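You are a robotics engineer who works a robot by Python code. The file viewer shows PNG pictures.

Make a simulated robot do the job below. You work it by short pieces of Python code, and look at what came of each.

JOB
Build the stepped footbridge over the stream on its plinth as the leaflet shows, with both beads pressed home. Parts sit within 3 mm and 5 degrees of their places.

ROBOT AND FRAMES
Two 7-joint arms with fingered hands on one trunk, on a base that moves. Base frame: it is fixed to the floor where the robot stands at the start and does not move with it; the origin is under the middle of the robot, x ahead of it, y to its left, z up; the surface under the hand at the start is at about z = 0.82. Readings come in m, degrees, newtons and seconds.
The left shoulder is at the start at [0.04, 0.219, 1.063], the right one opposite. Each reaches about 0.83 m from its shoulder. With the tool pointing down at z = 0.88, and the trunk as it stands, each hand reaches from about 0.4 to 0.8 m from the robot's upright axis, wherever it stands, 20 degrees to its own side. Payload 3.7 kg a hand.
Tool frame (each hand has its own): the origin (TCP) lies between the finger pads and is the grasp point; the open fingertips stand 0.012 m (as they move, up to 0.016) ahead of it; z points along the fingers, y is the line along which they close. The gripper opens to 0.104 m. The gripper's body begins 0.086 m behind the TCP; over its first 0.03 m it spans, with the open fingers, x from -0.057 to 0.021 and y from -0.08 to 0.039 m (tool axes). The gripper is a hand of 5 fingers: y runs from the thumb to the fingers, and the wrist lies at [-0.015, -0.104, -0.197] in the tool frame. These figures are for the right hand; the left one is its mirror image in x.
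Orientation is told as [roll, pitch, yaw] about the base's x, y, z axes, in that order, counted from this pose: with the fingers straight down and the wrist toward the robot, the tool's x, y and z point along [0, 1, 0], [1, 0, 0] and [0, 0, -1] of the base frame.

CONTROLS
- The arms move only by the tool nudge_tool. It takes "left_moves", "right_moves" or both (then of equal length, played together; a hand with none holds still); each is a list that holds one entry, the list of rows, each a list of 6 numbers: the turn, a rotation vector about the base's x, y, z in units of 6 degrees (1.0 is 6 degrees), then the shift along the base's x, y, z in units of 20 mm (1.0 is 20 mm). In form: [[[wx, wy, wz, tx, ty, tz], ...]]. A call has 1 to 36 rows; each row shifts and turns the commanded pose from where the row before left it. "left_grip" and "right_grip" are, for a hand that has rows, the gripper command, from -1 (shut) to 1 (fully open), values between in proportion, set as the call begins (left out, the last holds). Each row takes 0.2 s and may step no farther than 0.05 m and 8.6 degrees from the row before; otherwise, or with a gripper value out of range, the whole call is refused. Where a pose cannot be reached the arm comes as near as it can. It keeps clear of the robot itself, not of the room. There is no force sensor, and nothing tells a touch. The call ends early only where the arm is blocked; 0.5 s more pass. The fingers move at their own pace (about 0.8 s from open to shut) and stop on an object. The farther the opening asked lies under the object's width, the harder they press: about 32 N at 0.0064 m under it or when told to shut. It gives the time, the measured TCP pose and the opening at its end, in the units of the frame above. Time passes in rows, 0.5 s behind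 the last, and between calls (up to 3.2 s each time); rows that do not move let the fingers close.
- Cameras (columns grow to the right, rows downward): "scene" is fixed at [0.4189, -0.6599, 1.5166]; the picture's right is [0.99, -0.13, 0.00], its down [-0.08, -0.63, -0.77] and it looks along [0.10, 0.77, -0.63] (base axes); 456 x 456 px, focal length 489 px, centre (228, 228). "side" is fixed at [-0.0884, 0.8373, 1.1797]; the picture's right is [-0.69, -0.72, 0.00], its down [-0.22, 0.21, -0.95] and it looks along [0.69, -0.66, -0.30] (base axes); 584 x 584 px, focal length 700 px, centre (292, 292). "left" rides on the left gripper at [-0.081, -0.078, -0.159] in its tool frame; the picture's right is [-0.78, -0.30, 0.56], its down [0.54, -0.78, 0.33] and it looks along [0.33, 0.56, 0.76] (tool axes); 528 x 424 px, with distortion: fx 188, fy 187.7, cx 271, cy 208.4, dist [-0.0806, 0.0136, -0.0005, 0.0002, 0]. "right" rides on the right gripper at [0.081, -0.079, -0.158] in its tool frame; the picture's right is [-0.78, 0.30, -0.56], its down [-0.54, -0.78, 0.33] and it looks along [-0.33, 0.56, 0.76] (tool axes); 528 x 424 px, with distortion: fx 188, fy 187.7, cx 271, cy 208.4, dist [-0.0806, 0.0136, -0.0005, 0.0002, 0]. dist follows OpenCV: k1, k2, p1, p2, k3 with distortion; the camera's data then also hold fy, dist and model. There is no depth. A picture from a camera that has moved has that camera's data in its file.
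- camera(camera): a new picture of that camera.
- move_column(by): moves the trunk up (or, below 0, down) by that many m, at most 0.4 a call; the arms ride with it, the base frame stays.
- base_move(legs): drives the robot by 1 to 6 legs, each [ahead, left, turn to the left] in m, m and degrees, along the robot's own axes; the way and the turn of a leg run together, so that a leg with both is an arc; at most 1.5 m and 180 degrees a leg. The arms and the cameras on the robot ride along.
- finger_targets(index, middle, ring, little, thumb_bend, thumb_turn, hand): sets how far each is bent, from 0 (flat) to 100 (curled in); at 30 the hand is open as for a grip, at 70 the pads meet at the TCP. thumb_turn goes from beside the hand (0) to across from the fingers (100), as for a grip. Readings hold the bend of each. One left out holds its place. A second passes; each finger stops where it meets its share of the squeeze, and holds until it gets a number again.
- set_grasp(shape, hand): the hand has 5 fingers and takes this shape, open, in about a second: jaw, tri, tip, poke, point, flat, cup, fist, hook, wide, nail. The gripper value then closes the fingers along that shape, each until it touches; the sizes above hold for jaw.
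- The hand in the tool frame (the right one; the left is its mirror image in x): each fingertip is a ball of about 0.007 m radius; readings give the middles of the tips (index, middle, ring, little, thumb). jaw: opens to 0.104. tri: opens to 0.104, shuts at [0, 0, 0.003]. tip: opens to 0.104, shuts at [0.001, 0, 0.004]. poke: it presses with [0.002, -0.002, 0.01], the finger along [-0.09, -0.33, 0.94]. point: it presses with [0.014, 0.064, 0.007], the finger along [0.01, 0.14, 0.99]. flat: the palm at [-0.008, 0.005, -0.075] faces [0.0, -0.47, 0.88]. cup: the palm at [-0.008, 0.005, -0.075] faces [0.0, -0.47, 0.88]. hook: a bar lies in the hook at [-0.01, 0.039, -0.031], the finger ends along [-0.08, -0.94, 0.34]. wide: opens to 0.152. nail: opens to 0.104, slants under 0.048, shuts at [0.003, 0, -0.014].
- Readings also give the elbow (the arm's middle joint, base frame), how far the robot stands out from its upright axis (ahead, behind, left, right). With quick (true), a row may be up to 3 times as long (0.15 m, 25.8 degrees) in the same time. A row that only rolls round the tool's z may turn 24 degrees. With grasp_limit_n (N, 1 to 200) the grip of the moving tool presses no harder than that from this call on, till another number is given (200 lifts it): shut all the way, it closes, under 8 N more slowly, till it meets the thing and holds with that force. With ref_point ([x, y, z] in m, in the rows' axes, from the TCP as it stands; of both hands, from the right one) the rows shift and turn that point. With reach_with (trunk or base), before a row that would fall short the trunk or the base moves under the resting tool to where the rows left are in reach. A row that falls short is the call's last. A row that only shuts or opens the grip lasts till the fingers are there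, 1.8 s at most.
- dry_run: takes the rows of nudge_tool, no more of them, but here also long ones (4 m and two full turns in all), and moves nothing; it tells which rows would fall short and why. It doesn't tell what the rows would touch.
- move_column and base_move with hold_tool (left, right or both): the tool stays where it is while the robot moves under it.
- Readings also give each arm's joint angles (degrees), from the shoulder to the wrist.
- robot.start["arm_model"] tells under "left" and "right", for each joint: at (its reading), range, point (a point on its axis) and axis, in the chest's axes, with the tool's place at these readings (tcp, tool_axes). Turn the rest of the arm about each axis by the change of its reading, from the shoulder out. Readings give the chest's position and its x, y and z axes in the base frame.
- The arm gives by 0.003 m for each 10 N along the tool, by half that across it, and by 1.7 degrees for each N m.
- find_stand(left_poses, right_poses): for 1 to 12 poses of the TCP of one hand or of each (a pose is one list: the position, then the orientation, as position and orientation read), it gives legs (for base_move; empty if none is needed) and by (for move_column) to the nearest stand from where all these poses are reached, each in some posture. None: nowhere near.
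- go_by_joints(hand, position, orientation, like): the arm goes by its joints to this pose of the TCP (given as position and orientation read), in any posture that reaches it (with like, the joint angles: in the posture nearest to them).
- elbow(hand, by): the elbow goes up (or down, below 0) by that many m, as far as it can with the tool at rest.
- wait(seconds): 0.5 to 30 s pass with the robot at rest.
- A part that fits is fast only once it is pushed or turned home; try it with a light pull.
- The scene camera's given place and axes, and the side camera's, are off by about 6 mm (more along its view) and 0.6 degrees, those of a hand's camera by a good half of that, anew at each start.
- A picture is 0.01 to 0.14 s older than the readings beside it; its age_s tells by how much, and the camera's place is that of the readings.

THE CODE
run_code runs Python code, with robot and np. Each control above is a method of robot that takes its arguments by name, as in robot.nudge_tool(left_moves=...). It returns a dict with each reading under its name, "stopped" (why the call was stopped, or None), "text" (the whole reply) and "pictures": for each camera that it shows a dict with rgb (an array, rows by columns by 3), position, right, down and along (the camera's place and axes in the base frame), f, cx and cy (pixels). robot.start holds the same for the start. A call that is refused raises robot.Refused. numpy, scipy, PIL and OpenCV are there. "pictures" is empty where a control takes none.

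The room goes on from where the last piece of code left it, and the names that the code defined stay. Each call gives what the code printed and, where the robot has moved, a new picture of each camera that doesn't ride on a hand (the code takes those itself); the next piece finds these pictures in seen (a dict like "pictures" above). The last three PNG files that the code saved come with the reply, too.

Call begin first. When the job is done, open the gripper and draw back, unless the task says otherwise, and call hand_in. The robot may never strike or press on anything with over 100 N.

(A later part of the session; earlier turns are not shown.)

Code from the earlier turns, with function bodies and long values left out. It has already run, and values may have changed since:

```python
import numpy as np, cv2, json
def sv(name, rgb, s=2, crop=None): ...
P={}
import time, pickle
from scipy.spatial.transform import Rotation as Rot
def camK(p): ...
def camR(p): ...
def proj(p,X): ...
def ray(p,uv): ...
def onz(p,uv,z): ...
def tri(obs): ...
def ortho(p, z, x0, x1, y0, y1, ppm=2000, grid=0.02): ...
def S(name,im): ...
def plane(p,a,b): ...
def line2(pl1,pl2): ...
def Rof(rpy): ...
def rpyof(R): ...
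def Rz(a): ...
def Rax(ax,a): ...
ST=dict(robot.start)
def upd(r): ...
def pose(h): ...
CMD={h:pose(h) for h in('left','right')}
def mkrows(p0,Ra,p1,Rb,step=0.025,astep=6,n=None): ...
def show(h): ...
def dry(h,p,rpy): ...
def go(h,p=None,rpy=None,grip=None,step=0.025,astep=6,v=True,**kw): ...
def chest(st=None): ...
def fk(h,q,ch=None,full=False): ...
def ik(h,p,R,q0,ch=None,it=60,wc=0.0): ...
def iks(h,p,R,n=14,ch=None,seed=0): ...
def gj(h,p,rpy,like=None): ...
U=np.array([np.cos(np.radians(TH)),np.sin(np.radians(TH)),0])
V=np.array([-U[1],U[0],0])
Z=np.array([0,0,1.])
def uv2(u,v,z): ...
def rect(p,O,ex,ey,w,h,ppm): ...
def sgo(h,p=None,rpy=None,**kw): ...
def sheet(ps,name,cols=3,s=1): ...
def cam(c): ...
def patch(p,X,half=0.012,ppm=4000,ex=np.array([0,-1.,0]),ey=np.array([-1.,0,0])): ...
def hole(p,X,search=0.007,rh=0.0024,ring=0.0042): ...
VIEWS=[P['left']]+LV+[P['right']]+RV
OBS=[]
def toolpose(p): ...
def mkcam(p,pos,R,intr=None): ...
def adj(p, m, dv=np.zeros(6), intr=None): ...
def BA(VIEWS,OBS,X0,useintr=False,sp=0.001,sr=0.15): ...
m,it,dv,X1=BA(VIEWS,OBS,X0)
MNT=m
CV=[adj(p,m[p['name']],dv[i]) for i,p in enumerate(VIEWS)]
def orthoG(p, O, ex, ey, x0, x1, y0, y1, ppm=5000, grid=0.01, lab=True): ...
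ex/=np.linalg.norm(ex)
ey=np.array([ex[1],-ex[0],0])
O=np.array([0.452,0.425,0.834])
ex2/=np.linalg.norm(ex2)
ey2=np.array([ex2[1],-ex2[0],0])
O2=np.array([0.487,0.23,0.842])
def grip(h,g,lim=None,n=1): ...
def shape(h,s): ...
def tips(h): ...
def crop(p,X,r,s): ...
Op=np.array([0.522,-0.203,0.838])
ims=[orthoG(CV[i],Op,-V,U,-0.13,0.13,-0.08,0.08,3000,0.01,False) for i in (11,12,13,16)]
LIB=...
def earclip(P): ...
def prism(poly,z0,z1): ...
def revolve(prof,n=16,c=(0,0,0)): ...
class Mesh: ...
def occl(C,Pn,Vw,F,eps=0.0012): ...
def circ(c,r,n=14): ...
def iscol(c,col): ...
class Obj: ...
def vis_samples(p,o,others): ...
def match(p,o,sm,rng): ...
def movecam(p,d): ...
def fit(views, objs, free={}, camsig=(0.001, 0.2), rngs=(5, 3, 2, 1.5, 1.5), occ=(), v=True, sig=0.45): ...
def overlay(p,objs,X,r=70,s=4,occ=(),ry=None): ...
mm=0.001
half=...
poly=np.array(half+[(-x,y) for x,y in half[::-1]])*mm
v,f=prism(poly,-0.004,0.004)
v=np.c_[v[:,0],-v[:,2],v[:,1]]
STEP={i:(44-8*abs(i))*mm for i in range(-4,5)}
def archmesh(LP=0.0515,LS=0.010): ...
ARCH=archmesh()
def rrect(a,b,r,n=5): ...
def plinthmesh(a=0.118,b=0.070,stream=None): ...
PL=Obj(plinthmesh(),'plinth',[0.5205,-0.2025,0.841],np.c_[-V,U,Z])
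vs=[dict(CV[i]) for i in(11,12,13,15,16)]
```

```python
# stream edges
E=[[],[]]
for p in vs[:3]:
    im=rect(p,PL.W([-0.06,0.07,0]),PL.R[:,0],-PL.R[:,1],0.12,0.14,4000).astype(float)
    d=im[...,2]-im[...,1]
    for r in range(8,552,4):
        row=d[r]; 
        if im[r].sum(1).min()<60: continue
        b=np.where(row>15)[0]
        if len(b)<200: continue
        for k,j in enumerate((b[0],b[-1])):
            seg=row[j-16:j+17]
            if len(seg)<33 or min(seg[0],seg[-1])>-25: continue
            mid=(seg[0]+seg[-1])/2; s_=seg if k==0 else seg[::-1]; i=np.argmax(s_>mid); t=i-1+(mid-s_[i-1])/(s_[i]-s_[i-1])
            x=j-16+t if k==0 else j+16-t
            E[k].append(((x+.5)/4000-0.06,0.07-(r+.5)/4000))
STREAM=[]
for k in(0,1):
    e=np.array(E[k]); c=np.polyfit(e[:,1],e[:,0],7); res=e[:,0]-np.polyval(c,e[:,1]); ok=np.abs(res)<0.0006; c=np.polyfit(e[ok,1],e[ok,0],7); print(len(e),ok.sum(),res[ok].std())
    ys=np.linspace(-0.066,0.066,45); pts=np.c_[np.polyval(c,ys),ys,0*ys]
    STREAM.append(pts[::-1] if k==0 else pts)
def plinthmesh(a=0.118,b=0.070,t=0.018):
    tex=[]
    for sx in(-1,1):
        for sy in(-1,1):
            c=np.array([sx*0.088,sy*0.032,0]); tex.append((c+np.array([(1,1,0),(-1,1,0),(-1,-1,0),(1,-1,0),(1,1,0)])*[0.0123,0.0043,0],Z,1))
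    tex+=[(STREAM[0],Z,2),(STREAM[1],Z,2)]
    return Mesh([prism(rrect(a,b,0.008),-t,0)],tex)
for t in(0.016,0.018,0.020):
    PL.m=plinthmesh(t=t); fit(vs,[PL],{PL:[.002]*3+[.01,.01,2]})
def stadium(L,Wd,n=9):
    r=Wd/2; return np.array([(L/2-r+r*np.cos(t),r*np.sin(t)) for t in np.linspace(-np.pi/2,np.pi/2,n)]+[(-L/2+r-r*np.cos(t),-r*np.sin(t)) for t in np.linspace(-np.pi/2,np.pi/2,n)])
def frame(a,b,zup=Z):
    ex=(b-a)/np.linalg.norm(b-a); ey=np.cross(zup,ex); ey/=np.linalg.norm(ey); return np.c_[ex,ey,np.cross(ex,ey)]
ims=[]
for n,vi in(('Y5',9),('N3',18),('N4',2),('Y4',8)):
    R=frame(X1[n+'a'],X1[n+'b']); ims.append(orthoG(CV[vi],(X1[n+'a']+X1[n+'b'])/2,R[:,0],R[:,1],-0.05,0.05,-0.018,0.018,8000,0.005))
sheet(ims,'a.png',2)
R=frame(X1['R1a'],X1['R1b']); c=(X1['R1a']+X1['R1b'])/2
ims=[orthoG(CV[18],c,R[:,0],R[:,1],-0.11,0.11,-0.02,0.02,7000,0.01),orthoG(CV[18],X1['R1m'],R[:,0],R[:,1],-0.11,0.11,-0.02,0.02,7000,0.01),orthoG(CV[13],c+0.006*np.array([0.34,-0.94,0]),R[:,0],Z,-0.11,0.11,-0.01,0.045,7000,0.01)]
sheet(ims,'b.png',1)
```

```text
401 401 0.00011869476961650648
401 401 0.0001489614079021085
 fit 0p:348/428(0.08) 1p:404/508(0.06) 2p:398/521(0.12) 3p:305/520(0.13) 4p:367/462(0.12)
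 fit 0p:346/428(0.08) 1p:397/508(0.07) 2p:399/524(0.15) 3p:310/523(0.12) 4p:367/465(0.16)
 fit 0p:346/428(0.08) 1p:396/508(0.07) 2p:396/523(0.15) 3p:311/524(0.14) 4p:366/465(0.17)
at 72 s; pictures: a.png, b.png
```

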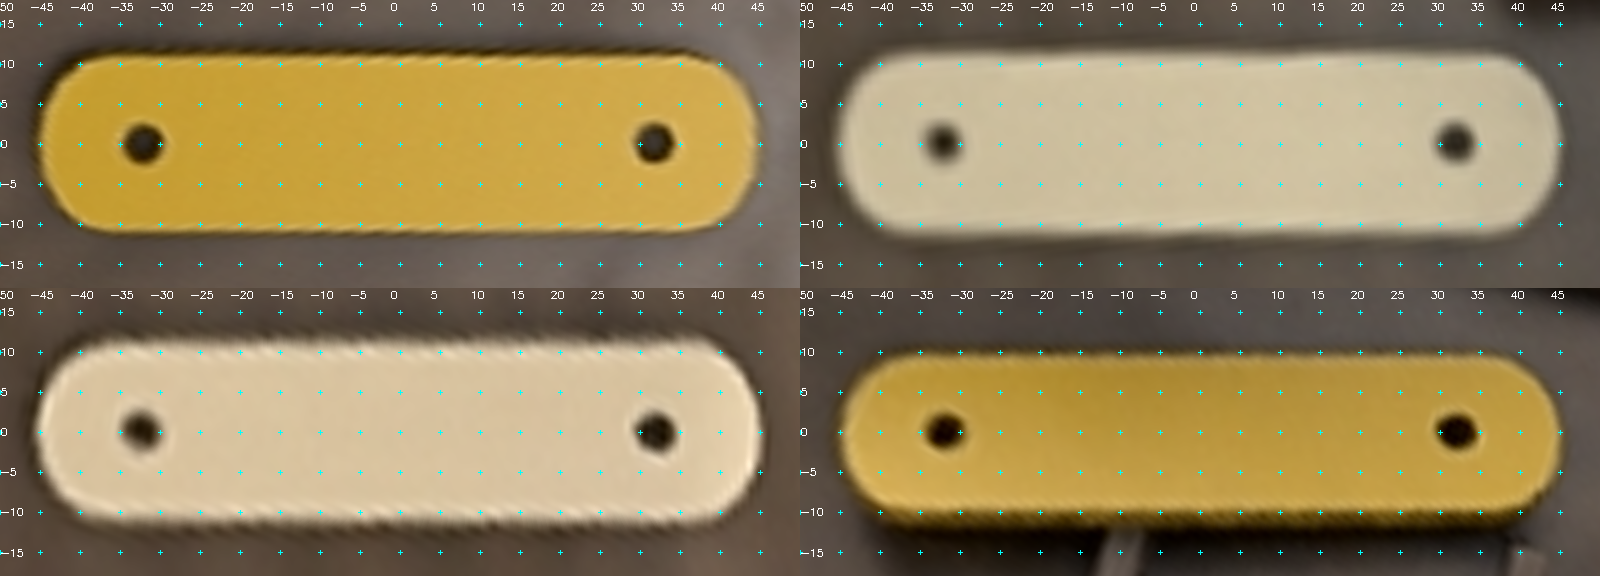

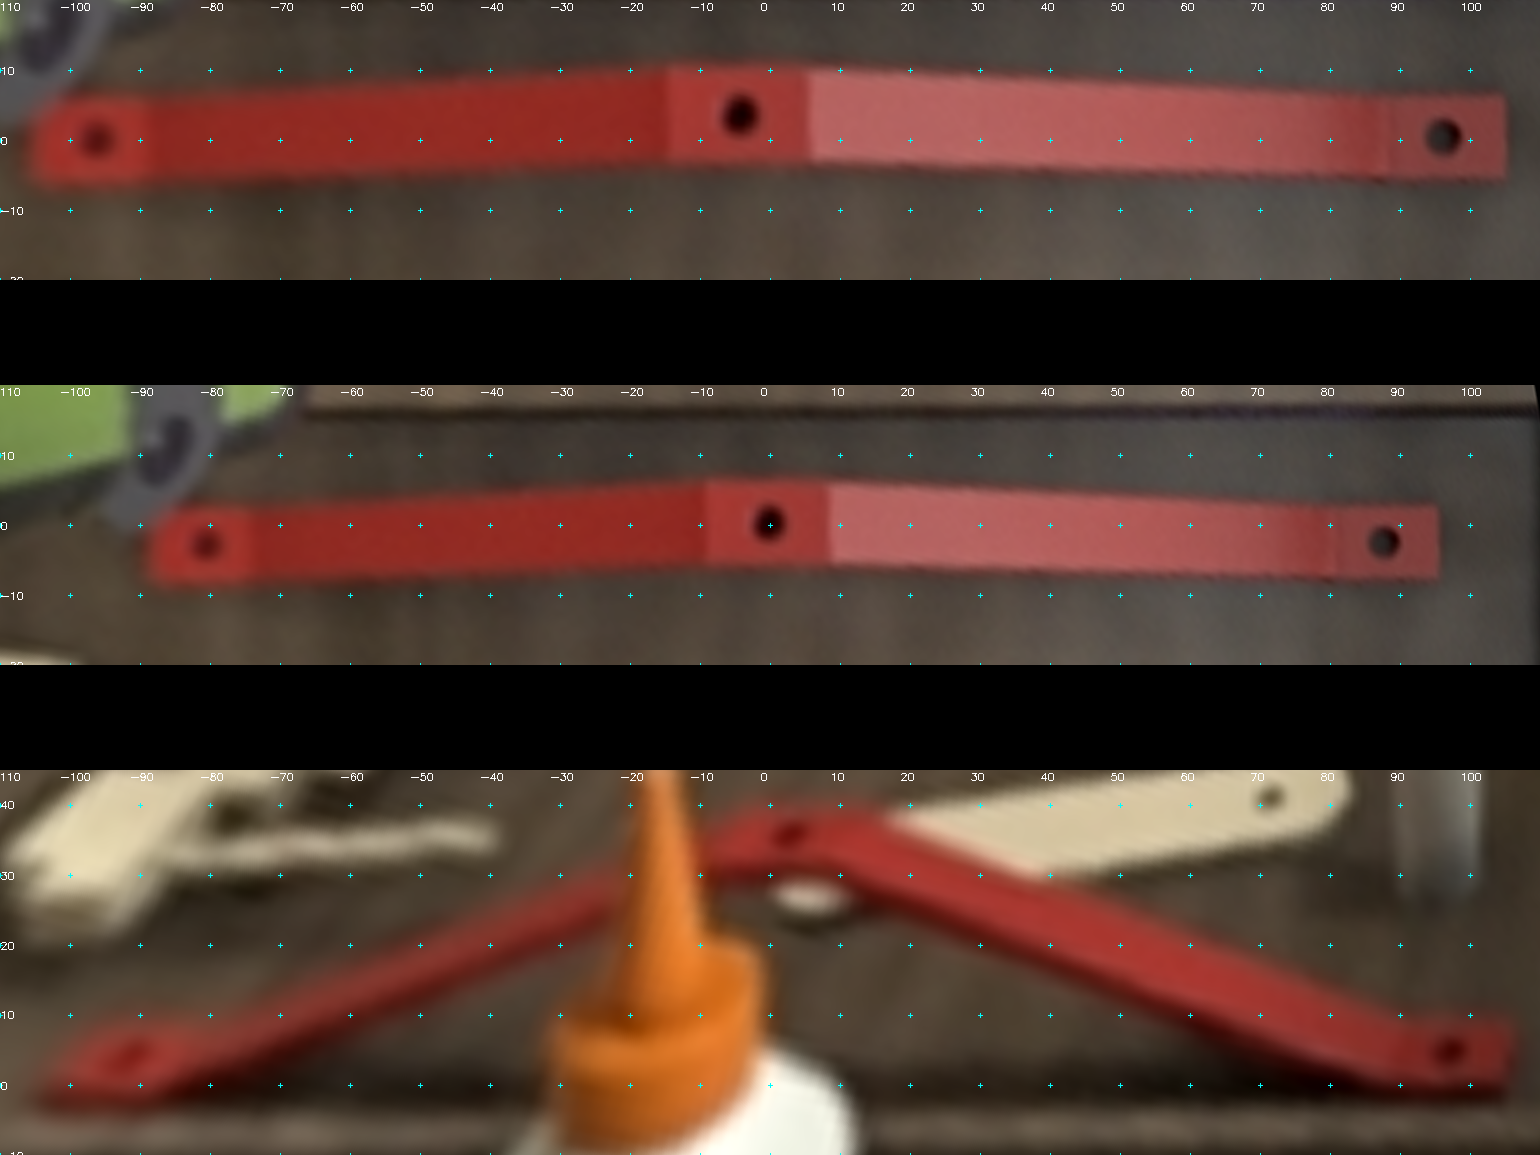

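```python
PL.m=plinthmesh(t=0.016); fit(vs,[PL],{PL:[.002]*3+[.01,.01,2]},v=0); PL.R=Rz(Rot.from_matrix(PL.R).as_euler('xyz',degrees=True)[2]); print(PL.p,Rot.from_matrix(PL.R).as_euler('xyz',degrees=True))
# part origins: middle of the bottom face
TREAD=Mesh([prism(rrect(0.045,0.011,0.0105,6),0,0.003)],[(circ((s*0.032,0,0.003),0.0024,10),Z,1) for s in(-1,1)])
h_=[(9,35),(87,3),(105,3),(105,0),(87,0),(9,32)]
pv,pf=prism(np.array(h_+[(-x,y) for x,y in h_[::-1]])*mm,-0.006,0.006); pv=np.c_[pv[:,0],-pv[:,2],pv[:,1]]
RAIL=Mesh([(pv,pf)],[(circ(c,0.0024,10),Z,1) for c in((0,0,0.035),(0.096,0,0.003),(-0.096,0,0.003))])
def sleevemesh(r=0.005,L=0.032): return Mesh([revolve([(r,0),(r,L)],20)],[(circ((0,0,L),0.0024,10),Z,1)])
def beadmesh(r=0.008,zc=None):
    zc=zc or r*0.93; a0=-np.arcsin(zc/r)
    return Mesh([revolve([(r*np.cos(a),zc+r*np.sin(a)) for a in np.linspace(a0,np.pi/2-0.1,10)],20)])
SLEEVE=sleevemesh(); BEAD=beadmesh()
OB={}
for n in ['N1','N2','N3','N4','Y1','Y2','Y3','Y4','Y5']:
    R=frame(X1[n+'a'],X1[n+'b']); OB[n]=Obj(TREAD,'yellow' if n[0]=='Y' else 'wood',(X1[n+'a']+X1[n+'b'])/2-0.003*R[:,2],R)
for n in('R1','R2'):
    R=frame(X1[n+'a'],X1[n+'b']); OB[n]=Obj(RAIL,'red',(X1[n+'a']+X1[n+'b'])/2-0.003*Z,R)
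for i in range(1,7): OB['S%d'%i]=Obj(SLEEVE,'white',X1['S%d'%i]-0.032*Z,np.eye(3))
OB['AB']=Obj(ARCH,'wood',O+0.003*-ex-0.0375*ey-0.004*Z,np.c_[-ex,np.cross(ey,-ex),ey])
OB['AA']=Obj(ARCH,'wood',O2-0.0005*-ex2-0.0375*ey2-0.004*Z,np.c_[-ex2,np.cross(ey2,-ex2),ey2])
b1=tri([(CV[3],(1534-1056,65)),(CV[4],(355,549-424)),(CV[5],(849-528,617-424))]); b2=tri([(CV[3],(1356-1056,263)),(CV[4],(261,757-424)),(CV[9],(1322-1056,1237-848))]); print(b1,b2)
OB['B1']=Obj(BEAD,'teal',b1[0]-0.0075*Z,np.eye(3)); OB['B2']=Obj(BEAD,'teal',b2[0]-0.0075*Z,np.eye(3))
for p in CV: p['piv']=toolpose(p)[0]
tv=[CV[i] for i in(2,3,4,5,6,7,8,9,17,18)]
t0=time.time()
for n,o in OB.items():
    sg=[.003]*3+([8,2,2] if n[0] in'NY' else [2,2,2] if n[0] in 'AR' else [.01]*3)
    st=fit(tv,[o],{o:sg},camsig=(0.00005,0.01),occ=[q for q in OB.values() if q is not o and np.linalg.norm(q.p-o.p)<0.15],v=0,rngs=(3,2,1.5))
    print(n,o.p,Rot.from_matrix(o.R).as_euler('xyz',degrees=True).round(1),'med',np.median([s[4] for s in st]),len(st),'uv',(o.p@U).round(3),(o.p@V).round(3))
print(time.time()-t0)
```

```text
[ 0.5195 -0.2016  0.8413] [  0.       0.     -70.7893]
(array([0.7041, 0.2377, 0.8343]), [array([-0.4, -0.4]), array([0., 0.]), array([0.4, 0.3])]) (array([0.489 , 0.5103, 0.8321]), [array([0. , 0.2]), array([-0.3, -0.1]), array([ 0.1, -0.3])])
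N1 [0.5958 0.5016 0.8279] [  5.2   0.8 131.2] med 0.17 10 uv 0.73 0.273
N2 [0.5903 0.2419 0.8315] [  6.4  -4.7 134.1] med 0.1 9 uv 0.637 0.03
N3 [0.4005 0.1148 0.8278] [  -8.1    0.1 -173.5] med 0.11 6 uv 0.416 -0.026
N4 [0.288  0.455  0.8282] [   6.6    0.7 -173.7] med 0.16 4 uv 0.424 0.332
Y1 [0.591  0.3873 0.828 ] [   6.4   -0.8 -156.7] med 0.13 9 uv 0.687 0.167
Y2 [0.6478 0.3197 0.8343] [-12.6   5.9 142.5] med 0.1 9 uv 0.717 0.084
Y3 [0.648  0.1616 0.8275] [  -7.5   -0.2 -161.2] med 0.13 8 uv 0.665 -0.065
Y4 [0.3047 0.1725 0.8347] [-27.4   6.  125.7] med 0.1 4 uv 0.345 0.06
Y5 [0.2791 0.361  0.8279] [   8.3   -0.4 -108.1] med 0.15 3 uv 0.384 0.246
R1 [0.4382 0.0742 0.8262] [  -0.2    0.3 -160.2] med 0.46 7 uv 0.438 -0.077
R2 [0.4489 0.5313 0.8268] [  -1.9   -0.1 -162.4] med 0.22999999999999998 8 uv 0.601 0.35
S1 [0.56   0.296  0.8297] [-0.  0.  0.] med 0.375 10 uv 0.627 0.091
S2 [0.623  0.1844 0.8275] [-0.  0.  0.] med 0.35 7 uv 0.649 -0.035
S3 [0.5879 0.1156 0.8277] [-0.  0. -0.] med 0.255 8 uv 0.593 -0.088
S4 [0.3881 0.1545 0.8283] [-0.  0.  0.] med 0.4 5 uv 0.417 0.015
S5 [0.3422 0.0849 0.8275] [-0.  0.  0.] med 0.45 4 uv 0.351 -0.035
S6 [0.4079 0.5481 0.8283] [-0.  0.  0.] med 0.19 3 uv 0.568 0.379
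AB [0.4365 0.4597 0.8301] [ -85.5    0.2 -160.5] med 0.175 10 uv 0.565 0.287
AA [0.5239 0.2388 0.8376] [-89.4  -0.1 104.6] med 0.16999999999999998 10 uv 0.574 0.049
B1 [0.7064 0.2377 0.8267] [-0.  0. -0.] med 0.32 7 uv 0.745 -0.013
B2 [0.4905 0.5099 0.8272] [-0.  0.  0.] med 0.20500000000000002 8 uv 0.633 0.316
9.250958919525146
at 72 s; pictures: none, as the robot has not moved
```

```python
LIB=LIB.replace("def seg(a,b,o,kind):","def seg(a,b,o,kind,alt=np.zeros(3)):").replace("(b-a)/L,o,kind])","(b-a)/L,o,kind,alt])").replace("reshape(-1,10)","reshape(-1,13)")
LIB=LIB.replace("            seg(s.V[a],s.V[b],s.N[f1]+s.N[f2],0)","""            ff=f1 if fr[f1] else f2; alt=s.thin[ff]
            if alt.any():
                tt=s.V[b]-s.V[a]; tt/=np.linalg.norm(tt)+1e-30; e=s.V[s.F[ff]].mean(0)-s.V[a]; e=e-tt*(e@tt)
                alt=alt*np.sign(e@alt) if abs(tt@alt)<0.8*np.linalg.norm(alt) else 0*alt
            seg(s.V[a],s.V[b],s.N[f1]+s.N[f2],0,alt)""")
LIB=LIB.replace("s.tex=list(tex);","s.thin=np.zeros((len(s.F),3)); s.wsil=1.0; s.tex=list(tex);")
LIB=LIB.replace("    return sm[~hid]\n","""    sm=sm[~hid]; nn=nn[~hid]; Pw=Pw[~hid]
    wpx=np.abs(np.einsum('ij,ij->i',sm[:,10:13]@o.R.T,nn))*p['f']/((Pw-C)@np.array(p['along']))
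    th=wpx<3.5; sm[th,:3]+=0.5*sm[th,10:13]
    return np.c_[sm,np.where(th,1/(1+(wpx/0.6)**2),0.3)*np.where(sm[:,9]==0,o.m.wsil,1)]
""").replace("np.clip(b/50,0.2,1)","np.clip(b/50,0.2,1)*sm[:,13]")
open('lib1.py','w').write(LIB); exec(LIB)
def archmesh(LP=0.0515,LS=0.010):
    av,af=prism(poly,-0.004,0.004); av=np.c_[av[:,0],-av[:,2],av[:,1]]
    parts=[(av,af)]
    for i in range(-4,5):
        L=LP if i%4==0 else LS
        parts.append(revolve([(0.002,0),(0.002,L-0.0025),(0.001,L)],12,(i*0.024,0,STEP[i])))
    M=Mesh(parts); k=np.arange(len(M.F))<len(af); M.thin[k&(np.abs(M.N[:,1])<0.5)]=[0,0.008,0]; return M
ARCH=archmesh(); PL=Obj(plinthmesh(t=0.016),'plinth',PL.p,PL.R); PL.m.thin[np.abs(PL.m.N[:,2])<0.5]=[0,0,0.016]
TREAD=Mesh([prism(rrect(0.045,0.011,0.0105,6),0,0.003)],[(circ((s*0.032,0,0.003),0.0024,10),Z,1) for s in(-1,1)]); TREAD.thin[np.abs(TREAD.N[:,2])<0.5]=[0,0,0.003]
RAIL=Mesh([(pv,pf)],[(circ(c,0.0024,10),Z,1) for c in((0,0,0.035),(0.096,0,0.003),(-0.096,0,0.003))]); RAIL.thin[np.abs(RAIL.N[:,1])>0.5]=[0,0,0.003]
SLEEVE=sleevemesh(); SLEEVE.wsil=0.3; BEAD=beadmesh()
MS={'N':TREAD,'Y':TREAD,'R':RAIL,'S':SLEEVE,'B':BEAD,'A':ARCH}
for n in OB: OB[n]=Obj(MS[n[0]],OB[n].col,OB[n].p,OB[n].R)
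def eul(o): return Rot.from_matrix(o.R).as_euler('xyz',degrees=True).round(1)
for n,o in OB.items():
    if n[0]=='S': o.p=X1[n]-0.032*Z; continue
    sg=[.003]*3+([8,2,2] if n[0] in'NY' else [2,2,2] if n[0] in 'AR' else [.01]*3)
    st=fit(tv,[o],{o:sg},camsig=(0.00005,0.01),occ=[q for q in OB.values() if q is not o and np.linalg.norm(q.p-o.p)<0.15],v=0,rngs=(3,2,1.5))
    print(n,o.p,eul(o),'med',np.median([s[4] for s in st]).round(2))
FX={}
for c in('side','scene'):
    p=dict(P[c]); p['piv']=np.array([0.5,0.2,0.83]); p['rs']=2 if c=='side' else 1.3
    ob=[(X1[k],hole(p,X1[k],0.012)) for k in X1]
    fit([p],[o for n,o in OB.items() if n[0] in 'NYAR']+[PL],camsig=(0.01,1),rngs=(7,5,3,2,1.5,1),v=2); FX[c]=p
S('a.png',overlay(FX['side'],list(OB.values())+[PL],[0.46,0.3,0.83],270,3,ry=140))
```

```text
N1 [0.596  0.5018 0.8268] [ -0.3   0.3 131.7] med 0.15
N2 [0.5904 0.2419 0.8311] [  3.6  -4.5 134. ] med 0.12
N3 [0.4005 0.1145 0.8267] [  -2.8    0.1 -173.5] med 0.12
N4 [0.288  0.4552 0.8271] [   1.2    0.3 -173.3] med 0.14
Y1 [0.5911 0.3874 0.8271] [   1.    -0.1 -156.9] med 0.1
Y2 [0.648  0.3198 0.8338] [-17.1   6.6 142.2] med 0.11
Y3 [0.6482 0.1616 0.8267] [  -2.     0.2 -160.9] med 0.12
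Y4 [0.3049 0.1725 0.8337] [-21.5   5.5 125.6] med 0.18
Y5 [0.279  0.3611 0.8269] [   3.1    0.1 -108.2] med 0.11
R1 [0.4382 0.0742 0.826 ] [   0.1    0.2 -160.2] med 0.32
R2 [0.449 0.531 0.827] [  -1.1   -0.1 -162.3] med 0.34
AB [0.4365 0.4596 0.8301] [ -85.6    0.2 -160.5] med 0.17
AA [0.5239 0.2388 0.8375] [-89.4  -0.1 104.6] med 0.19
B1 [0.7065 0.2376 0.8267] [-0. -0. -0.] med 0.29
B2 [0.4906 0.51   0.827 ] [-0.  0.  0.] med 0.24
 fit 0w:96/96(0.25) 0w:94/94(0.20) 0w:82/93(0.19) 0w:96/96(0.46) 0y:96/96(0.48) 0y:94/94(0.17) 0y:83/96(0.18) 0y:95/95(0.17) 0y:97/97(0.54) 0r:171/191(0.57) 0r:201/202(0.61) 0w:251/337(0.15) 0w:299/328(0.22) 0p:430/519(0.26)
  cam 0 [-1.92  1.82 -9.1   0.28  0.55  0.26] sd [0.11 0.11 0.06 0.01 0.01 0.01]
 fit 0w:96/96(0.14) 0w:93/96(0.22) 0w:73/75(0.25) 0w:64/96(0.11) 0y:95/95(0.10) 0y:96/96(0.12) 0y:28/95(0.19) 0y:92/98(0.07) 0y:85/95(0.08) 0r:201/202(0.35) 0r:199/202(0.30) 0w:308/347(0.09) 0w:345/376(0.14) 0p:408/503(0.07)
  cam 0 [-8.53  6.07  1.09  0.2   0.34  0.33] sd [0.05 0.27 0.23 0.02 0.03 0.01]
at 72 s; pictures: a.png
```

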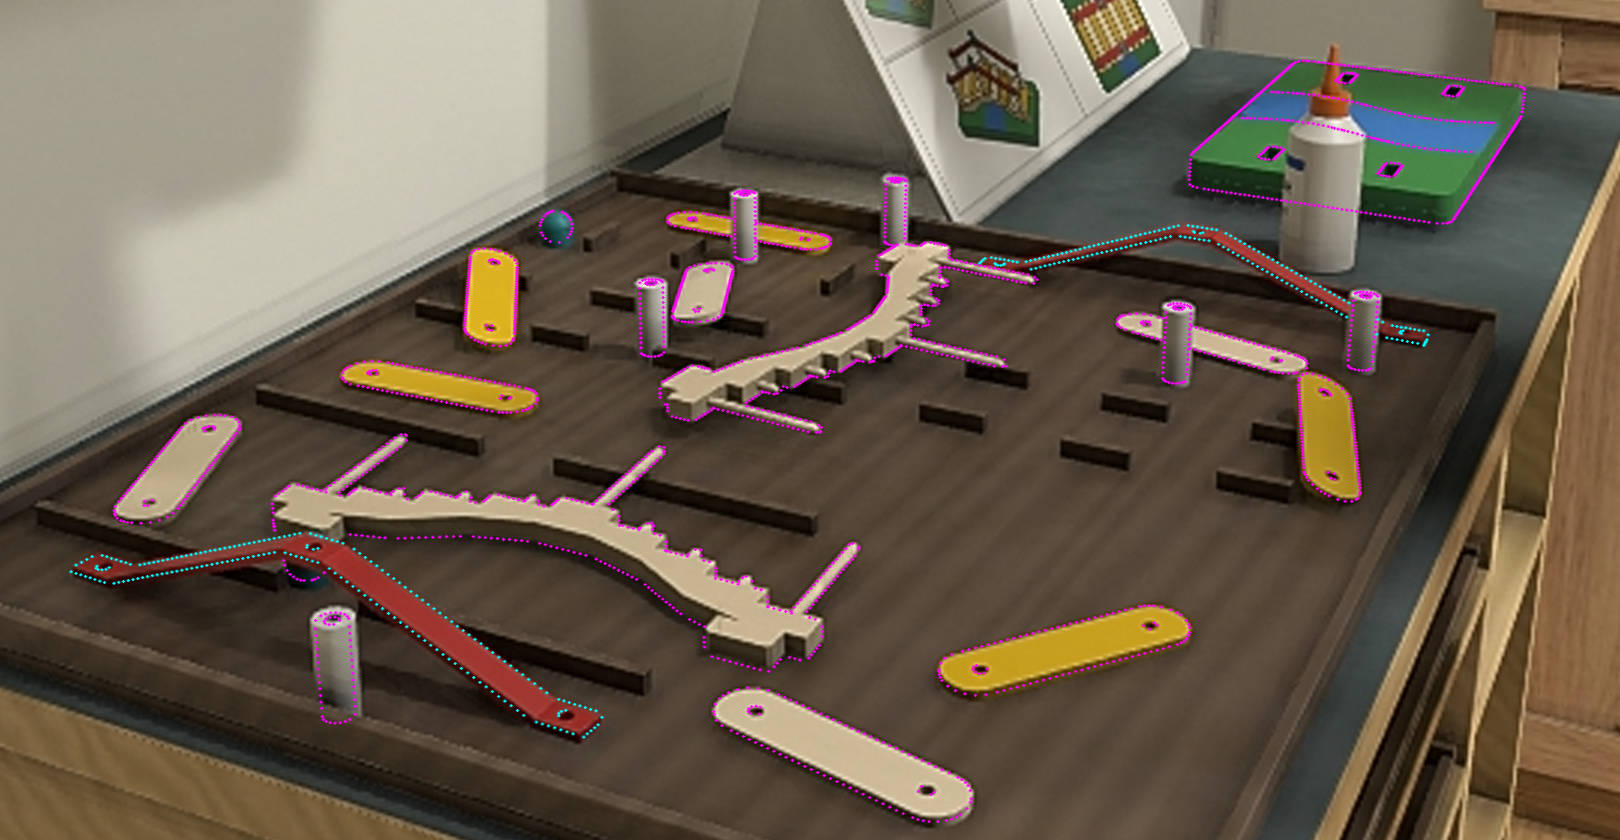

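```python
CMD['left']=(CMD['left'][0]+[0,-0.0014,0.0025],CMD['left'][1])
def mount(h):
    Mt,MR=globals()['M0_'+h]; return Mt+MR@MNT[h][:3], MR@Rot.from_rotvec(MNT[h][3:]).as_matrix()
MT={h:mount(h) for h in('left','right')}
def readpose(p):
    h=p['name']; t,R=toolpose(p); Mt,MR=globals()['M0_'+h]
    R2=camR(p)@MR.T; Rm=Rot.from_matrix([R,R2]).mean().as_matrix(); t2=p['position']-R2@Mt
    return (t+t2)/2,Rm
def shot(c):
    p=cam(c)
    if c in FX:
        q=dict(FX[c]); q['rgb']=p['rgb']; q.pop('f32',None); q['sig']=(0.0003,0.03); return q
    t,R=readpose(p); q=mkcam(p,t+R@MT[c][0],R@MT[c][1]); q['piv']=t.copy(); q['read']=(t,R); q['sig']=(0.0007,0.15); return q
def tcp(q):
    h=q['name']; R=camR(q)@MT[h][1].T; return q['position']-R@MT[h][0],R
TRAY=lambda: [o for n,o in OB.items() if n[0] in 'NYA' and not getattr(o,'gone',False)]
HE={'left':[],'right':[]}
for pos,rpy in [((0.48,0.32,0.96),(0,30,-10)),((0.48,0.32,0.96),(0,-25,-10)),((0.48,0.36,0.95),(35,0,-10)),((0.48,0.30,0.97),(-35,0,-10)),((0.46,0.30,0.96),(-30,25,-30)),((0.48,0.36,0.96),(35,-20,-30))]:
    if sgo('left',pos,rpy,v=False): q=shot('left'); q['sig']=(0.003,0.3); fit([q],TRAY(),v=0); HE['left'].append(q); print((tcp(q)[0]-q['read'][0])*1000,q['sd'])
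go('left',(0.40,0.45,1.03),(0,0,0))
for pos,rpy in [((0.52,-0.25,0.98),(0,25,30)),((0.52,-0.25,0.97),(0,-20,30)),((0.52,-0.27,0.97),(-35,0,30)),((0.52,-0.22,0.98),(30,0,30)),((0.52,-0.25,0.98),(30,20,45)),((0.52,-0.27,0.97),(-35,-15,45))]:
    if sgo('right',pos,rpy,v=False): q=shot('right'); q['sig']=(0.003,0.3); fit([q],TRAY()+[PL],v=0); HE['right'].append(q); print((tcp(q)[0]-q['read'][0])*1000,q['sd'])
go('right',(0.42,-0.32,1.03),(0,0,30))
```

```text
[ 0.5145  0.3203 -0.3411] [0.0977 0.1117 0.0834 0.0379 0.0308 0.0133]
[-1.2685  0.0898  0.1858] [0.0988 0.1002 0.0824 0.0307 0.0378 0.021 ]
[-0.2094 -1.3807 -0.427 ] [0.0638 0.0659 0.0501 0.0228 0.0252 0.0149]
[0.3819 0.8499 0.0119] [0.1319 0.1947 0.1327 0.0632 0.0434 0.0167]
[1.1988 0.1546 0.5661] [0.1076 0.135  0.0791 0.0439 0.0354 0.0138]
[-0.7532 -0.7597 -1.2468] [0.0698 0.0813 0.0663 0.0241 0.0296 0.0211]
left p [0.3995 0.4507 1.0293] err mm [-0.5  0.7 -0.7] rpy [0.2, 0.0, 0.2] aerr [0.2 0.  0.2] w 0.0971
[ 0.867  -0.3767  0.8168] [0.4133 0.1837 0.2219 0.0636 0.1573 0.0285]
[-0.4928 -1.0781  0.0807] [0.1699 0.0662 0.1703 0.0179 0.0491 0.0134]
[-0.146   0.5951 -0.3214] [0.2101 0.1926 0.1605 0.077  0.0844 0.0448]
[ 0.5067  0.2204 -0.9682] [0.0891 0.0807 0.1895 0.0177 0.0224 0.0093]
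[-0.0415 -0.8782 -0.451 ] [0.1191 0.0824 0.2477 0.0205 0.0211 0.0114]
[-0.0861  0.0503  0.2772] [0.2056 0.1008 0.1346 0.033  0.0703 0.0406]
right p [ 0.4199 -0.3213  1.0302] err mm [-0.1 -1.3  0.2] rpy [0.3, 0.0, 30.0] aerr [0.3 0.2 0. ] w 0.1039
at 117 s; pictures: scene, side
```

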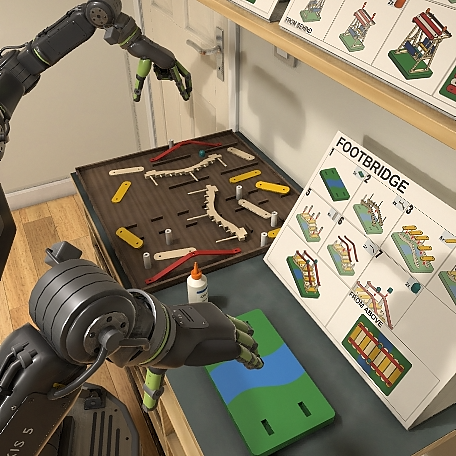

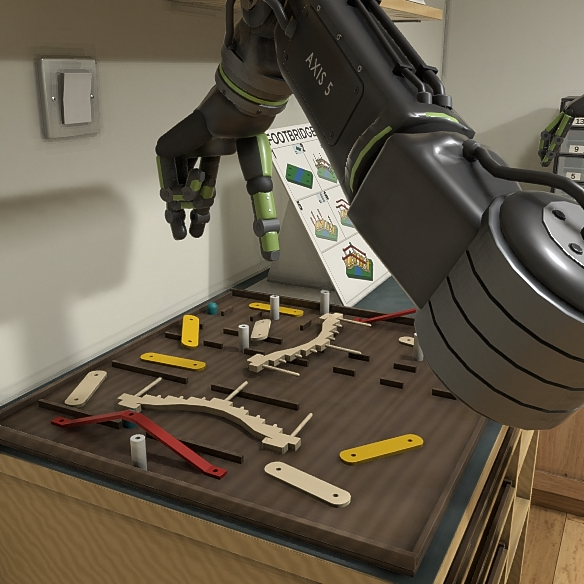

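```python
for i,p in enumerate(VIEWS):
    if sum(o[0]==i for o in OBS)>=10:
        q=CV[i]; q['read']=readpose(p); HE[p['name']].append(q)
A=[];b=[]
for k,h in enumerate(('left','right')):
    for q in HE[h]:
        t,R=tcp(q); J=np.zeros((3,9)); J[:,3*k:3*k+3]=R; J[:,6:]=np.eye(3); A.append(J); b.append(t-q['read'][0])
A=np.concatenate(A); b=np.concatenate(b); x=np.linalg.lstsq(A,b,rcond=None)[0]; print(x*1000,(b-A@x).std()*1000,np.sqrt(np.diag(np.linalg.inv(A.T@A)))*0.6)
print(MT['left'][0],MT['right'][0])
# grasp frames in arch coordinates (x along, y normal, z up)
def leftgrasp(sx,sn):
    # sx: which half of the arch; sn: tool z = sn * arch y
    a=np.radians(27); y=np.array([-sx*np.sin(a),0,-np.cos(a)]); z=np.array([0,sn,0.]); x=np.cross(y,z)
    th=np.array([sx*0.0572,0,0.035]); return th+y*0.0170,np.c_[x,y,z]
for n in('AA','AB'):
    o=OB[n]; sn=-np.sign(o.R[2,1])
    for sx in(1,-1):
        g,G=leftgrasp(sx,sn)
        if G[0,0]*sx>0:
            print(n,'sx',sx,'sn',sn,o.W(g),rpyof(o.R@G))
            for s_ in iks('left',o.W(g),o.R@G): print('   ',s_)
show('left');show('right')
```

```text
[-0.8904  0.1489 -1.4369 -0.7528 -0.5404 -1.1652  0.0345  0.858  -1.2933] 0.4879590628780448 [0.3    0.2932 0.3288 0.3159 0.317  0.3397 0.2745 0.2895 0.3127]
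[-0.0829 -0.0798 -0.162 ] [ 0.0804 -0.0752 -0.1589]
AA sx 1 sn 1.0 [0.4922 0.2817 0.8378] [ -0.2153   0.5653 -12.4235]
    (array([-46., 128.,  24., 113.,  69., -27.,  57.]), 19, array([0.2 , 0.46, 1.2 ]))
    (array([  85.,   69.,  -90.,  113., -115.,   56., -141.]), 31, array([0.17, 0.51, 1.06]))
    (array([ 50.,  63., -47., 113.,  59., -70.,  30.]), 31, array([0.17, 0.49, 0.98]))
    (array([ 35.,  52., -23., 113.,  52., -83.,  22.]), 31, array([0.17, 0.46, 0.91]))
    (array([ -44.,  130.,   20.,  113., -111.,   25., -121.]), 17, array([0.2 , 0.45, 1.21]))
    (array([124., -21., 139., 113., 115.,  54.,  68.]), 2, array([0.3 , 0.12, 1.22]))
AB sx 1 sn 1.0 [0.3965 0.4244 0.8315] [-2.1706  3.8791 82.4483]
    (array([-38., 122.,  17., 119.,  73., -76., 136.]), 25, array([0.16, 0.48, 1.19]))
    (array([  40.,  -15.,   38.,  119.,  -59., -101.,   15.]), 8, array([0.25, 0.15, 0.84]))
    (array([  79.,   76.,  -84.,  119.,   57., -104.,  123.]), 11, array([0.13, 0.52, 1.05]))
    (array([  36.,  -10.,   32.,  119.,  126.,  108., -160.]), 7, array([0.24, 0.18, 0.82]))
    (array([  92.,   76.,  -99.,  119., -121.,  101.,  -55.]), 14, array([0.14, 0.52, 1.07]))
left p [0.3998 0.4495 1.0302] rpy [0.1, -0.1, 0.0] w 0.0971 q [1.0, 88.4, 32.2, 109.0, 87.4, -86.7, 18.1] t 116.9
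right p [ 0.4199 -0.3213  1.0302] rpy [0.3, 0.0, 30.0] w 0.1039 q [72.9, 74.0, -37.1, 111.7, 95.1, -88.6, 7.2] t 116.9
at 117 s; pictures: none, as the robot has not moved
```

```python
xw=x[6:].copy()
for k,h in enumerate(('left','right')): MT[h]=(MT[h][0]+x[3*k:3*k+3],MT[h][1])
for o in list(OB.values())+[PL]: o.p=o.p-xw
for q in CV+list(FX.values()): q['position']=q['position']-xw; q['piv']=q['piv']-xw
for k in X1: X1[k]=X1[k]-xw
ZF=0.8278
def follow(h,q,p0,Ra,p1,Rb,n=12,ch=None):
    rv=Rot.from_matrix(Rb@Ra.T).as_rotvec(); mg=99; er=0
    for s in np.arange(1,n+1)/n:
        q,e,m_=ik(h,p0+(p1-p0)*s,Rot.from_rotvec(rv*s).as_matrix()@Ra,q,ch,it=19,wc=0.4); mg=min(mg,m_); er=max(er,e)
    return q,er,mg
gL,GL=leftgrasp(1,1); GR=np.c_[[1,0,0],[0,-1,0],[0,0,-1.]]; gR=np.array([0,0,0.039])
o=OB['AA']; pl0=o.W(gL)+0.12*Z; Rl0=o.R@GL
ql0=ik('left',pl0,Rl0,ST['left_joint angles'],wc=0.4)[0]; print(ql0)
res=[]
for pos in([0.45,0.05,1.03],[0.5,-0.05,1.03],[0.45,0.12,1.03]):
  for yaw in(50,80,110):
    for tilt in(0,-25,-45):
        Rr=Rz(yaw)@Rof([0,tilt,0]); Ra=Rr@GR.T; pa=np.array(pos)-Ra@gR
        ql,el,ml=follow('left',ql0,pl0,Rl0,pa+Ra@gL,Ra@GL,8)
        qr,er,mr=follow('right',ST['right_joint angles'],*CMD['right'],np.array(pos),Rr,6)
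        if el<2e-3 and er<2e-3: print(pos,yaw,tilt,round(ml),round(mr),ql.round(),qr.round(),fk('left',ql,full=True)[2][3].round(2))
```

```text
[-33.1711 123.3847  34.1358 110.8053  94.8063 -45.0627  34.6636]
[0.45, 0.05, 1.03] 50 -25 10 20 [-56. 135.  61.  97. 144. -67.  69.] [ 85.  30. -64. 119.  59. -63.  41.] [0.24 0.43 1.19]
[0.45, 0.05, 1.03] 50 -45 8 12 [-47. 139.  61. 103. 128. -67.  80.] [ 65.  34. -56. 129.  34. -51.  44.] [0.23 0.41 1.23]
[0.45, 0.05, 1.03] 80 0 9 27 [-57. 120.  56. 120. 148. -32.  91.] [ 96.  18. -68.  88. 100. -77.  -8.] [0.19 0.48 1.15]
[0.45, 0.05, 1.03] 80 -25 17 28 [-42. 130.  53. 119. 128. -46. 113.] [ 77.  28. -53. 102.  95. -61. -11.] [0.19 0.45 1.22]
[0.45, 0.05, 1.03] 80 -45 7 24 [-39. 140.  58. 117. 119. -61. 124.] [ 59.  30. -43. 108.  97. -46. -23.] [0.21 0.41 1.26]
[0.45, 0.12, 1.03] 50 -25 14 20 [-52. 128.  55.  94. 145. -73.  61.] [ 89.  18. -70. 112.  53. -63.  48.] [0.21 0.46 1.19]
[0.45, 0.12, 1.03] 50 -45 16 13 [-42. 131.  53. 102. 130. -71.  70.] [ 70.  21. -64. 122.  25. -55.  51.] [0.2  0.45 1.22]
[0.45, 0.12, 1.03] 80 0 12 26 [-50. 110.  48. 116. 152. -44.  81.] [ 98.   7. -70.  79.  98. -75.  -6.] [0.14 0.51 1.14]
[0.45, 0.12, 1.03] 80 -25 22 27 [-36. 120.  46. 118. 131. -53. 102.] [ 80.  18. -59.  96.  89. -57.  -6.] [0.15 0.49 1.2 ]
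[0.45, 0.12, 1.03] 80 -45 17 23 [-33. 130.  50. 118. 120. -64. 113.] [ 64.  21. -52. 104.  88. -41. -15.] [0.17 0.45 1.24]
[0.45, 0.12, 1.03] 110 0 4 23 [-17. 136.   8. 140. 119.   9. 142.] [ 97.  -0. -67.  61. 111. -87. -43.] [0.13 0.43 1.28]
[0.45, 0.12, 1.03] 110 -25 10 29 [-21. 130.  36. 134. 108. -38. 160.] [ 80.   6. -51.  69. 113. -80. -48.] [0.13 0.45 1.26]
[0.45, 0.12, 1.03] 110 -45 8 28 [-28. 139.  50. 125. 114. -62. 158.] [ 66.   5. -39.  72. 117. -76. -54.] [0.17 0.41 1.28]
at 117 s; pictures: none, as the robot has not moved
```

```python
def wgrip(w): return float(np.clip(2*w/0.104-1,-1,1))
def rel(h,d=(0,0,0),rv=(0,0,0),about=None,**kw):
    p0,Ra=CMD[h]; dR=Rot.from_rotvec(np.radians(rv)).as_matrix(); p=p0+np.array(d,float)
    if about is not None: t=pose(h)[0]; p=p+(dR@(t-about)-(t-about))
    return go(h,p,dR@Ra,**kw)
def locate(h,objs,v=0):
    q=shot(h); q['sig']=(0.0015,0.25); fit([q],objs,v=v); return q
def servo(h,pt,Rt,objs,n=2,tol=0.0004):
    for i in range(n+1):
        q=locate(h,objs); t,R=tcp(q); d=pt-t; rv=np.degrees(Rot.from_matrix(Rt@R.T).as_rotvec())
        print('  servo err mm',(d*1000).round(2),'deg',rv.round(2),'sd',q['sd'][:3].round(2))
        if i==n or (np.abs(d).max()<tol and np.abs(rv).max()<0.4): break
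        rel(h,d,rv,v=False)
    return q
def leftgrasp(sx,sn):
    a=np.radians(27); y=np.array([-sx*np.sin(a),0,-np.cos(a)]); z=np.array([0,sn,0.]); x=np.cross(y,z)
    th=np.array([sx*0.0575,0,0.035]); return th+y*0.0160-0.0036*z,np.c_[x,y,z]
gL,GL=leftgrasp(1,1); o=OB['AA']; pt=o.W(gL); Rt=o.R@GL
grip('left',wgrip(0.034))
sgo('left',pt+0.08*Z,Rt); go('left',pt+0.022*Z,Rt)
q=servo('left',pt+0.022*Z,Rt,TRAY(),3); show('left'); print(tips('left'))
s=shot('side')
sheet([overlay(q,[o],pt,100,3.5),overlay(s,[],pt,70,5)],'a.png',2)
```

```text
left p [0.4904 0.2823 0.9221] err mm [-0.8  0.9 -0.6] rpy [0.1, 0.7, -12.3] aerr [0.3 0.1 0.1] w 0.0309
left p [0.4888 0.2838 0.8647] err mm [-2.4  2.4  0. ] rpy [0.1, 0.8, -12.6] aerr [ 0.4  0.2 -0.2] w 0.0309
  servo err mm [ 1.09 -1.74 -0.49] deg [-0.39 -0.13  0.27] sd [0.06 0.05 0.06]
  servo err mm [-0.44  0.18  0.05] deg [ 0.16  0.22 -0.25] sd [0.06 0.05 0.06]
  servo err mm [1.06 0.43 0.4 ] deg [ 0.14 -0.25  0.17] sd [0.06 0.05 0.06]
  servo err mm [-0.74  0.29 -0.74] deg [ 0.1   0.27 -0.31] sd [0.06 0.05 0.06]
left p [0.4911 0.2811 0.8645] rpy [-0.3, 0.4, -12.1] w 0.0309 q [-43.8, 123.8, 29.3, 113.9, 75.1, -34.1, 50.0] t 126.5
[[-0.0091  0.0238  0.0037]
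 [ 0.0096  0.0244  0.0043]
 [ 0.025  -0.0071 -0.0553]
 [ 0.0362 -0.008  -0.0615]
 [ 0.0002 -0.0246  0.0024]]
at 126 s; pictures: scene, side, a.png
```

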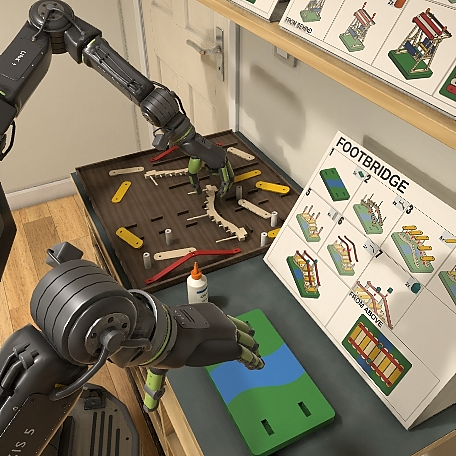

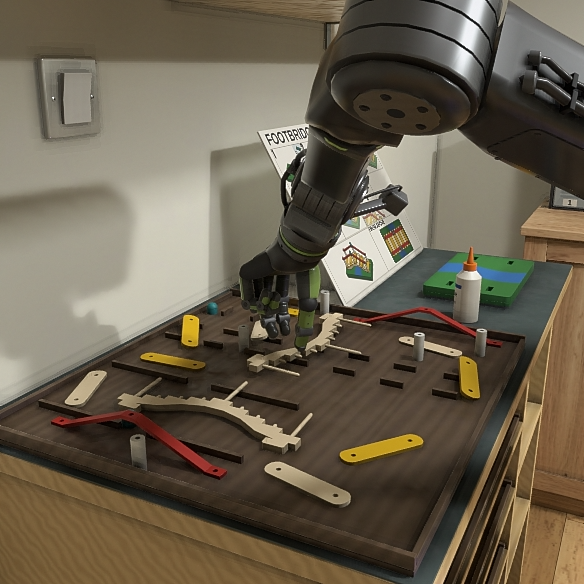

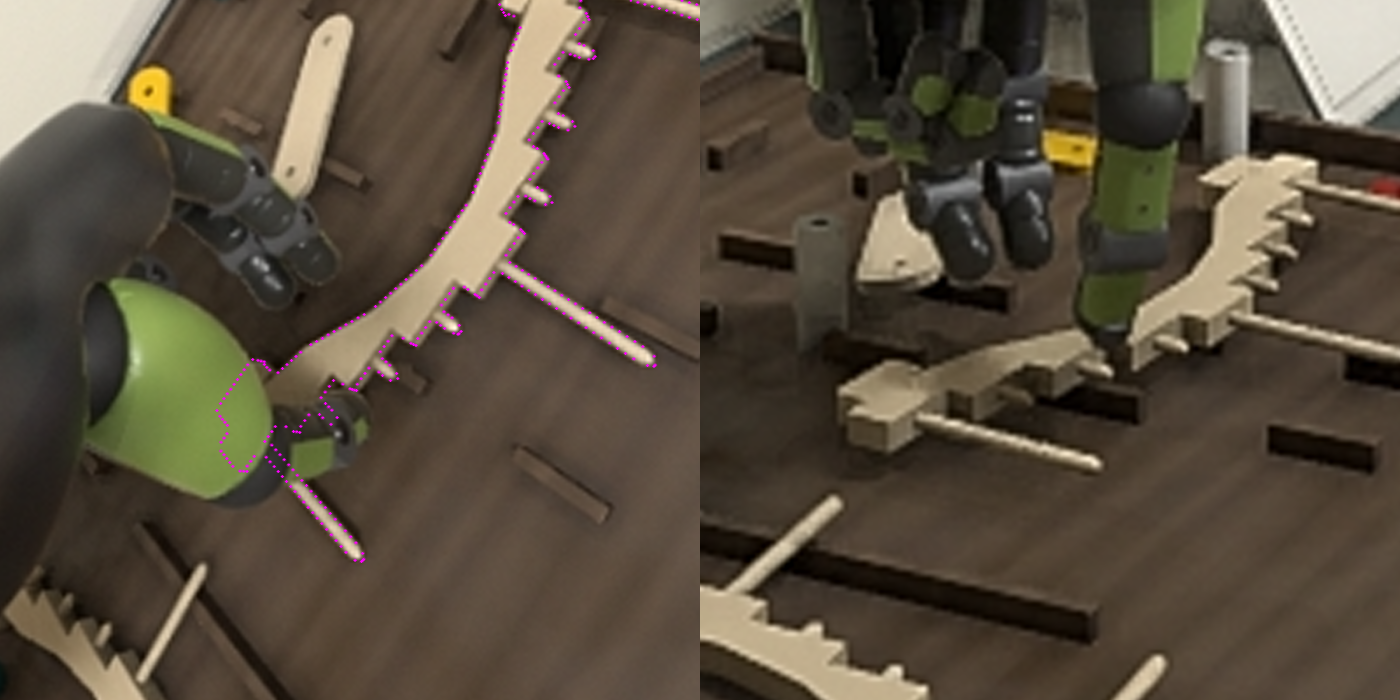

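```python
def wait(s): return upd(robot.wait(seconds=s))
NEAR=[OB[n] for n in('AA','AB','N2','Y5','N4','Y3')]
def meas(tag):
    q=locate('left',NEAR); t,R=tcp(q); print(tag,'true-cmd',((t-CMD['left'][0])*1000).round(2),np.degrees(Rot.from_matrix(R@CMD['left'][1].T).as_rotvec()).round(2),'true',((t-pt)*1000).round(2),ST['left_joint angles'],ST['chest position'])
meas('now'); wait(1); meas('wait'); wait(2); meas('wait')
rel('left',v=False); meas('zero'); rel('left',v=False); meas('zero')
for i in range(4): rel('left',(0.0005,0,0),v=False); meas('+x.5')
for i in range(4): rel('left',(-0.0005,0,0),v=False); meas('-x.5')
for i in range(3): rel('left',(0,0,0.004),v=False); meas('+z4')
for i in range(3): rel('left',(0,0,-0.004),v=False); meas('-z4')
wait(1); meas('wait')
```

```text
now true-cmd [-0.98  0.84  0.76] [ 0.02 -0.14  0.11] true [ 0.73 -0.29 22.71] [-43.8, 123.8, 29.3, 113.9, 75.1, -34.1, 50.0] [0.001, -0.0011, 1.0666]
wait true-cmd [-1.17  0.81  0.52] [ 0.   -0.11  0.15] true [ 0.54 -0.32 22.48] [-43.8, 123.8, 29.3, 113.9, 75.1, -34.0, 50.0] [0.001, -0.001, 1.0667]
wait true-cmd [-1.19  0.84  0.51] [ 0.01 -0.11  0.15] true [ 0.53 -0.3  22.47] [-43.8, 123.8, 29.3, 113.9, 75.1, -34.0, 50.0] [0.001, -0.001, 1.0667]
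zero true-cmd [-1.18  0.83  0.5 ] [ 0.   -0.11  0.15] true [ 0.53 -0.31 22.46] [-43.8, 123.8, 29.3, 113.9, 75.1, -34.0, 50.0] [0.001, -0.001, 1.0667]
zero true-cmd [-1.19  0.82  0.5 ] [ 0.01 -0.11  0.15] true [ 0.52 -0.31 22.46] [-43.8, 123.8, 29.3, 113.9, 75.1, -34.0, 50.0] [0.001, -0.001, 1.0667]
+x.5 true-cmd [-0.98  0.59 -0.44] [-0.01 -0.08  0.15] true [ 1.23 -0.55 21.52] [-44.1, 123.9, 29.3, 113.7, 75.0, -33.8, 50.1] [0.0011, -0.001, 1.0667]
+x.5 true-cmd [-1.94  0.6  -0.1 ] [-0.01 -0.09  0.15] true [ 0.77 -0.53 21.86] [-44.0, 123.9, 29.3, 113.9, 75.0, -33.9, 50.1] [0.001, -0.001, 1.0667]
+x.5 true-cmd [-1.84  0.53 -0.09] [-0.02 -0.12  0.17] true [ 1.38 -0.61 21.87] [-44.1, 124.0, 29.4, 113.7, 75.1, -33.9, 50.1] [0.0011, -0.001, 1.0667]
+x.5 true-cmd [-1.49  0.2  -0.09] [-0.   -0.1   0.15] true [ 2.22 -0.93 21.87] [-44.2, 124.2, 29.5, 113.5, 75.2, -33.8, 50.1] [0.0011, -0.001, 1.0667]
-x.5 true-cmd [-1.2  -0.04  0.61] [-0.01 -0.1   0.15] true [ 2.02 -1.18 22.57] [-44.0, 124.0, 29.4, 113.7, 75.3, -34.0, 50.1] [0.001, -0.001, 1.0667]
-x.5 true-cmd [-1.18  0.01  0.89] [-0.01 -0.08  0.17] true [ 1.53 -1.13 22.85] [-43.9, 124.0, 29.4, 113.8, 75.3, -34.0, 50.1] [0.0011, -0.001, 1.0667]
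-x.5 true-cmd [-1.52 -0.16  0.88] [-0.01 -0.1   0.16] true [ 0.69 -1.29 22.84] [-43.8, 123.8, 29.3, 114.1, 75.0, -34.1, 50.3] [0.001, -0.001, 1.0667]
-x.5 true-cmd [-1.65 -0.    0.83] [-0.03 -0.1   0.17] true [ 0.06 -1.14 22.79] [-43.8, 123.8, 29.3, 114.1, 75.0, -34.1, 50.2] [0.001, -0.001, 1.0667]
+z4 true-cmd [-1.5  -0.02 -0.36] [-0.01 -0.1   0.15] true [ 0.21 -1.15 25.6 ] [-43.2, 123.8, 29.3, 114.1, 75.7, -34.4, 49.7] [0.001, -0.001, 1.0667]
+z4 true-cmd [-1.64 -0.31 -0.23] [-0.07 -0.05  0.2 ] true [ 0.07 -1.44 29.73] [-42.5, 123.8, 29.3, 114.1, 76.8, -34.7, 49.0] [0.001, -0.001, 1.0667]
+z4 true-cmd [-1.05 -0.57  0.17] [ 0.03 -0.12  0.11] true [ 0.66 -1.7  34.13] [-42.0, 123.9, 29.4, 114.1, 77.8, -35.1, 48.2] [0.001, -0.0011, 1.0667]
-z4 true-cmd [-0.72 -0.8   1.47] [-0.02 -0.04  0.19] true [ 0.99 -1.93 31.43] [-42.7, 124.1, 29.4, 113.9, 77.0, -34.7, 49.0] [0.0011, -0.001, 1.0666]
-z4 true-cmd [-0.59  0.3   0.26] [ 0.   -0.05  0.15] true [ 1.12 -0.83 26.21] [-43.3, 124.0, 29.3, 113.8, 76.1, -34.2, 49.4] [0.0011, -0.001, 1.0667]
-z4 true-cmd [-0.96  0.03  0.14] [-0.06 -0.06  0.15] true [ 0.75 -1.1  22.1 ] [-43.9, 124.0, 29.2, 113.9, 75.0, -33.9, 50.3] [0.0011, -0.001, 1.0667]
wait true-cmd [-1.04  0.02  0.5 ] [-0.   -0.11  0.15] true [ 0.67 -1.11 22.45] [-43.8, 124.0, 29.2, 113.9, 75.0, -33.9, 50.3] [0.001, -0.001, 1.0667]
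at 138 s; pictures: scene, side
```

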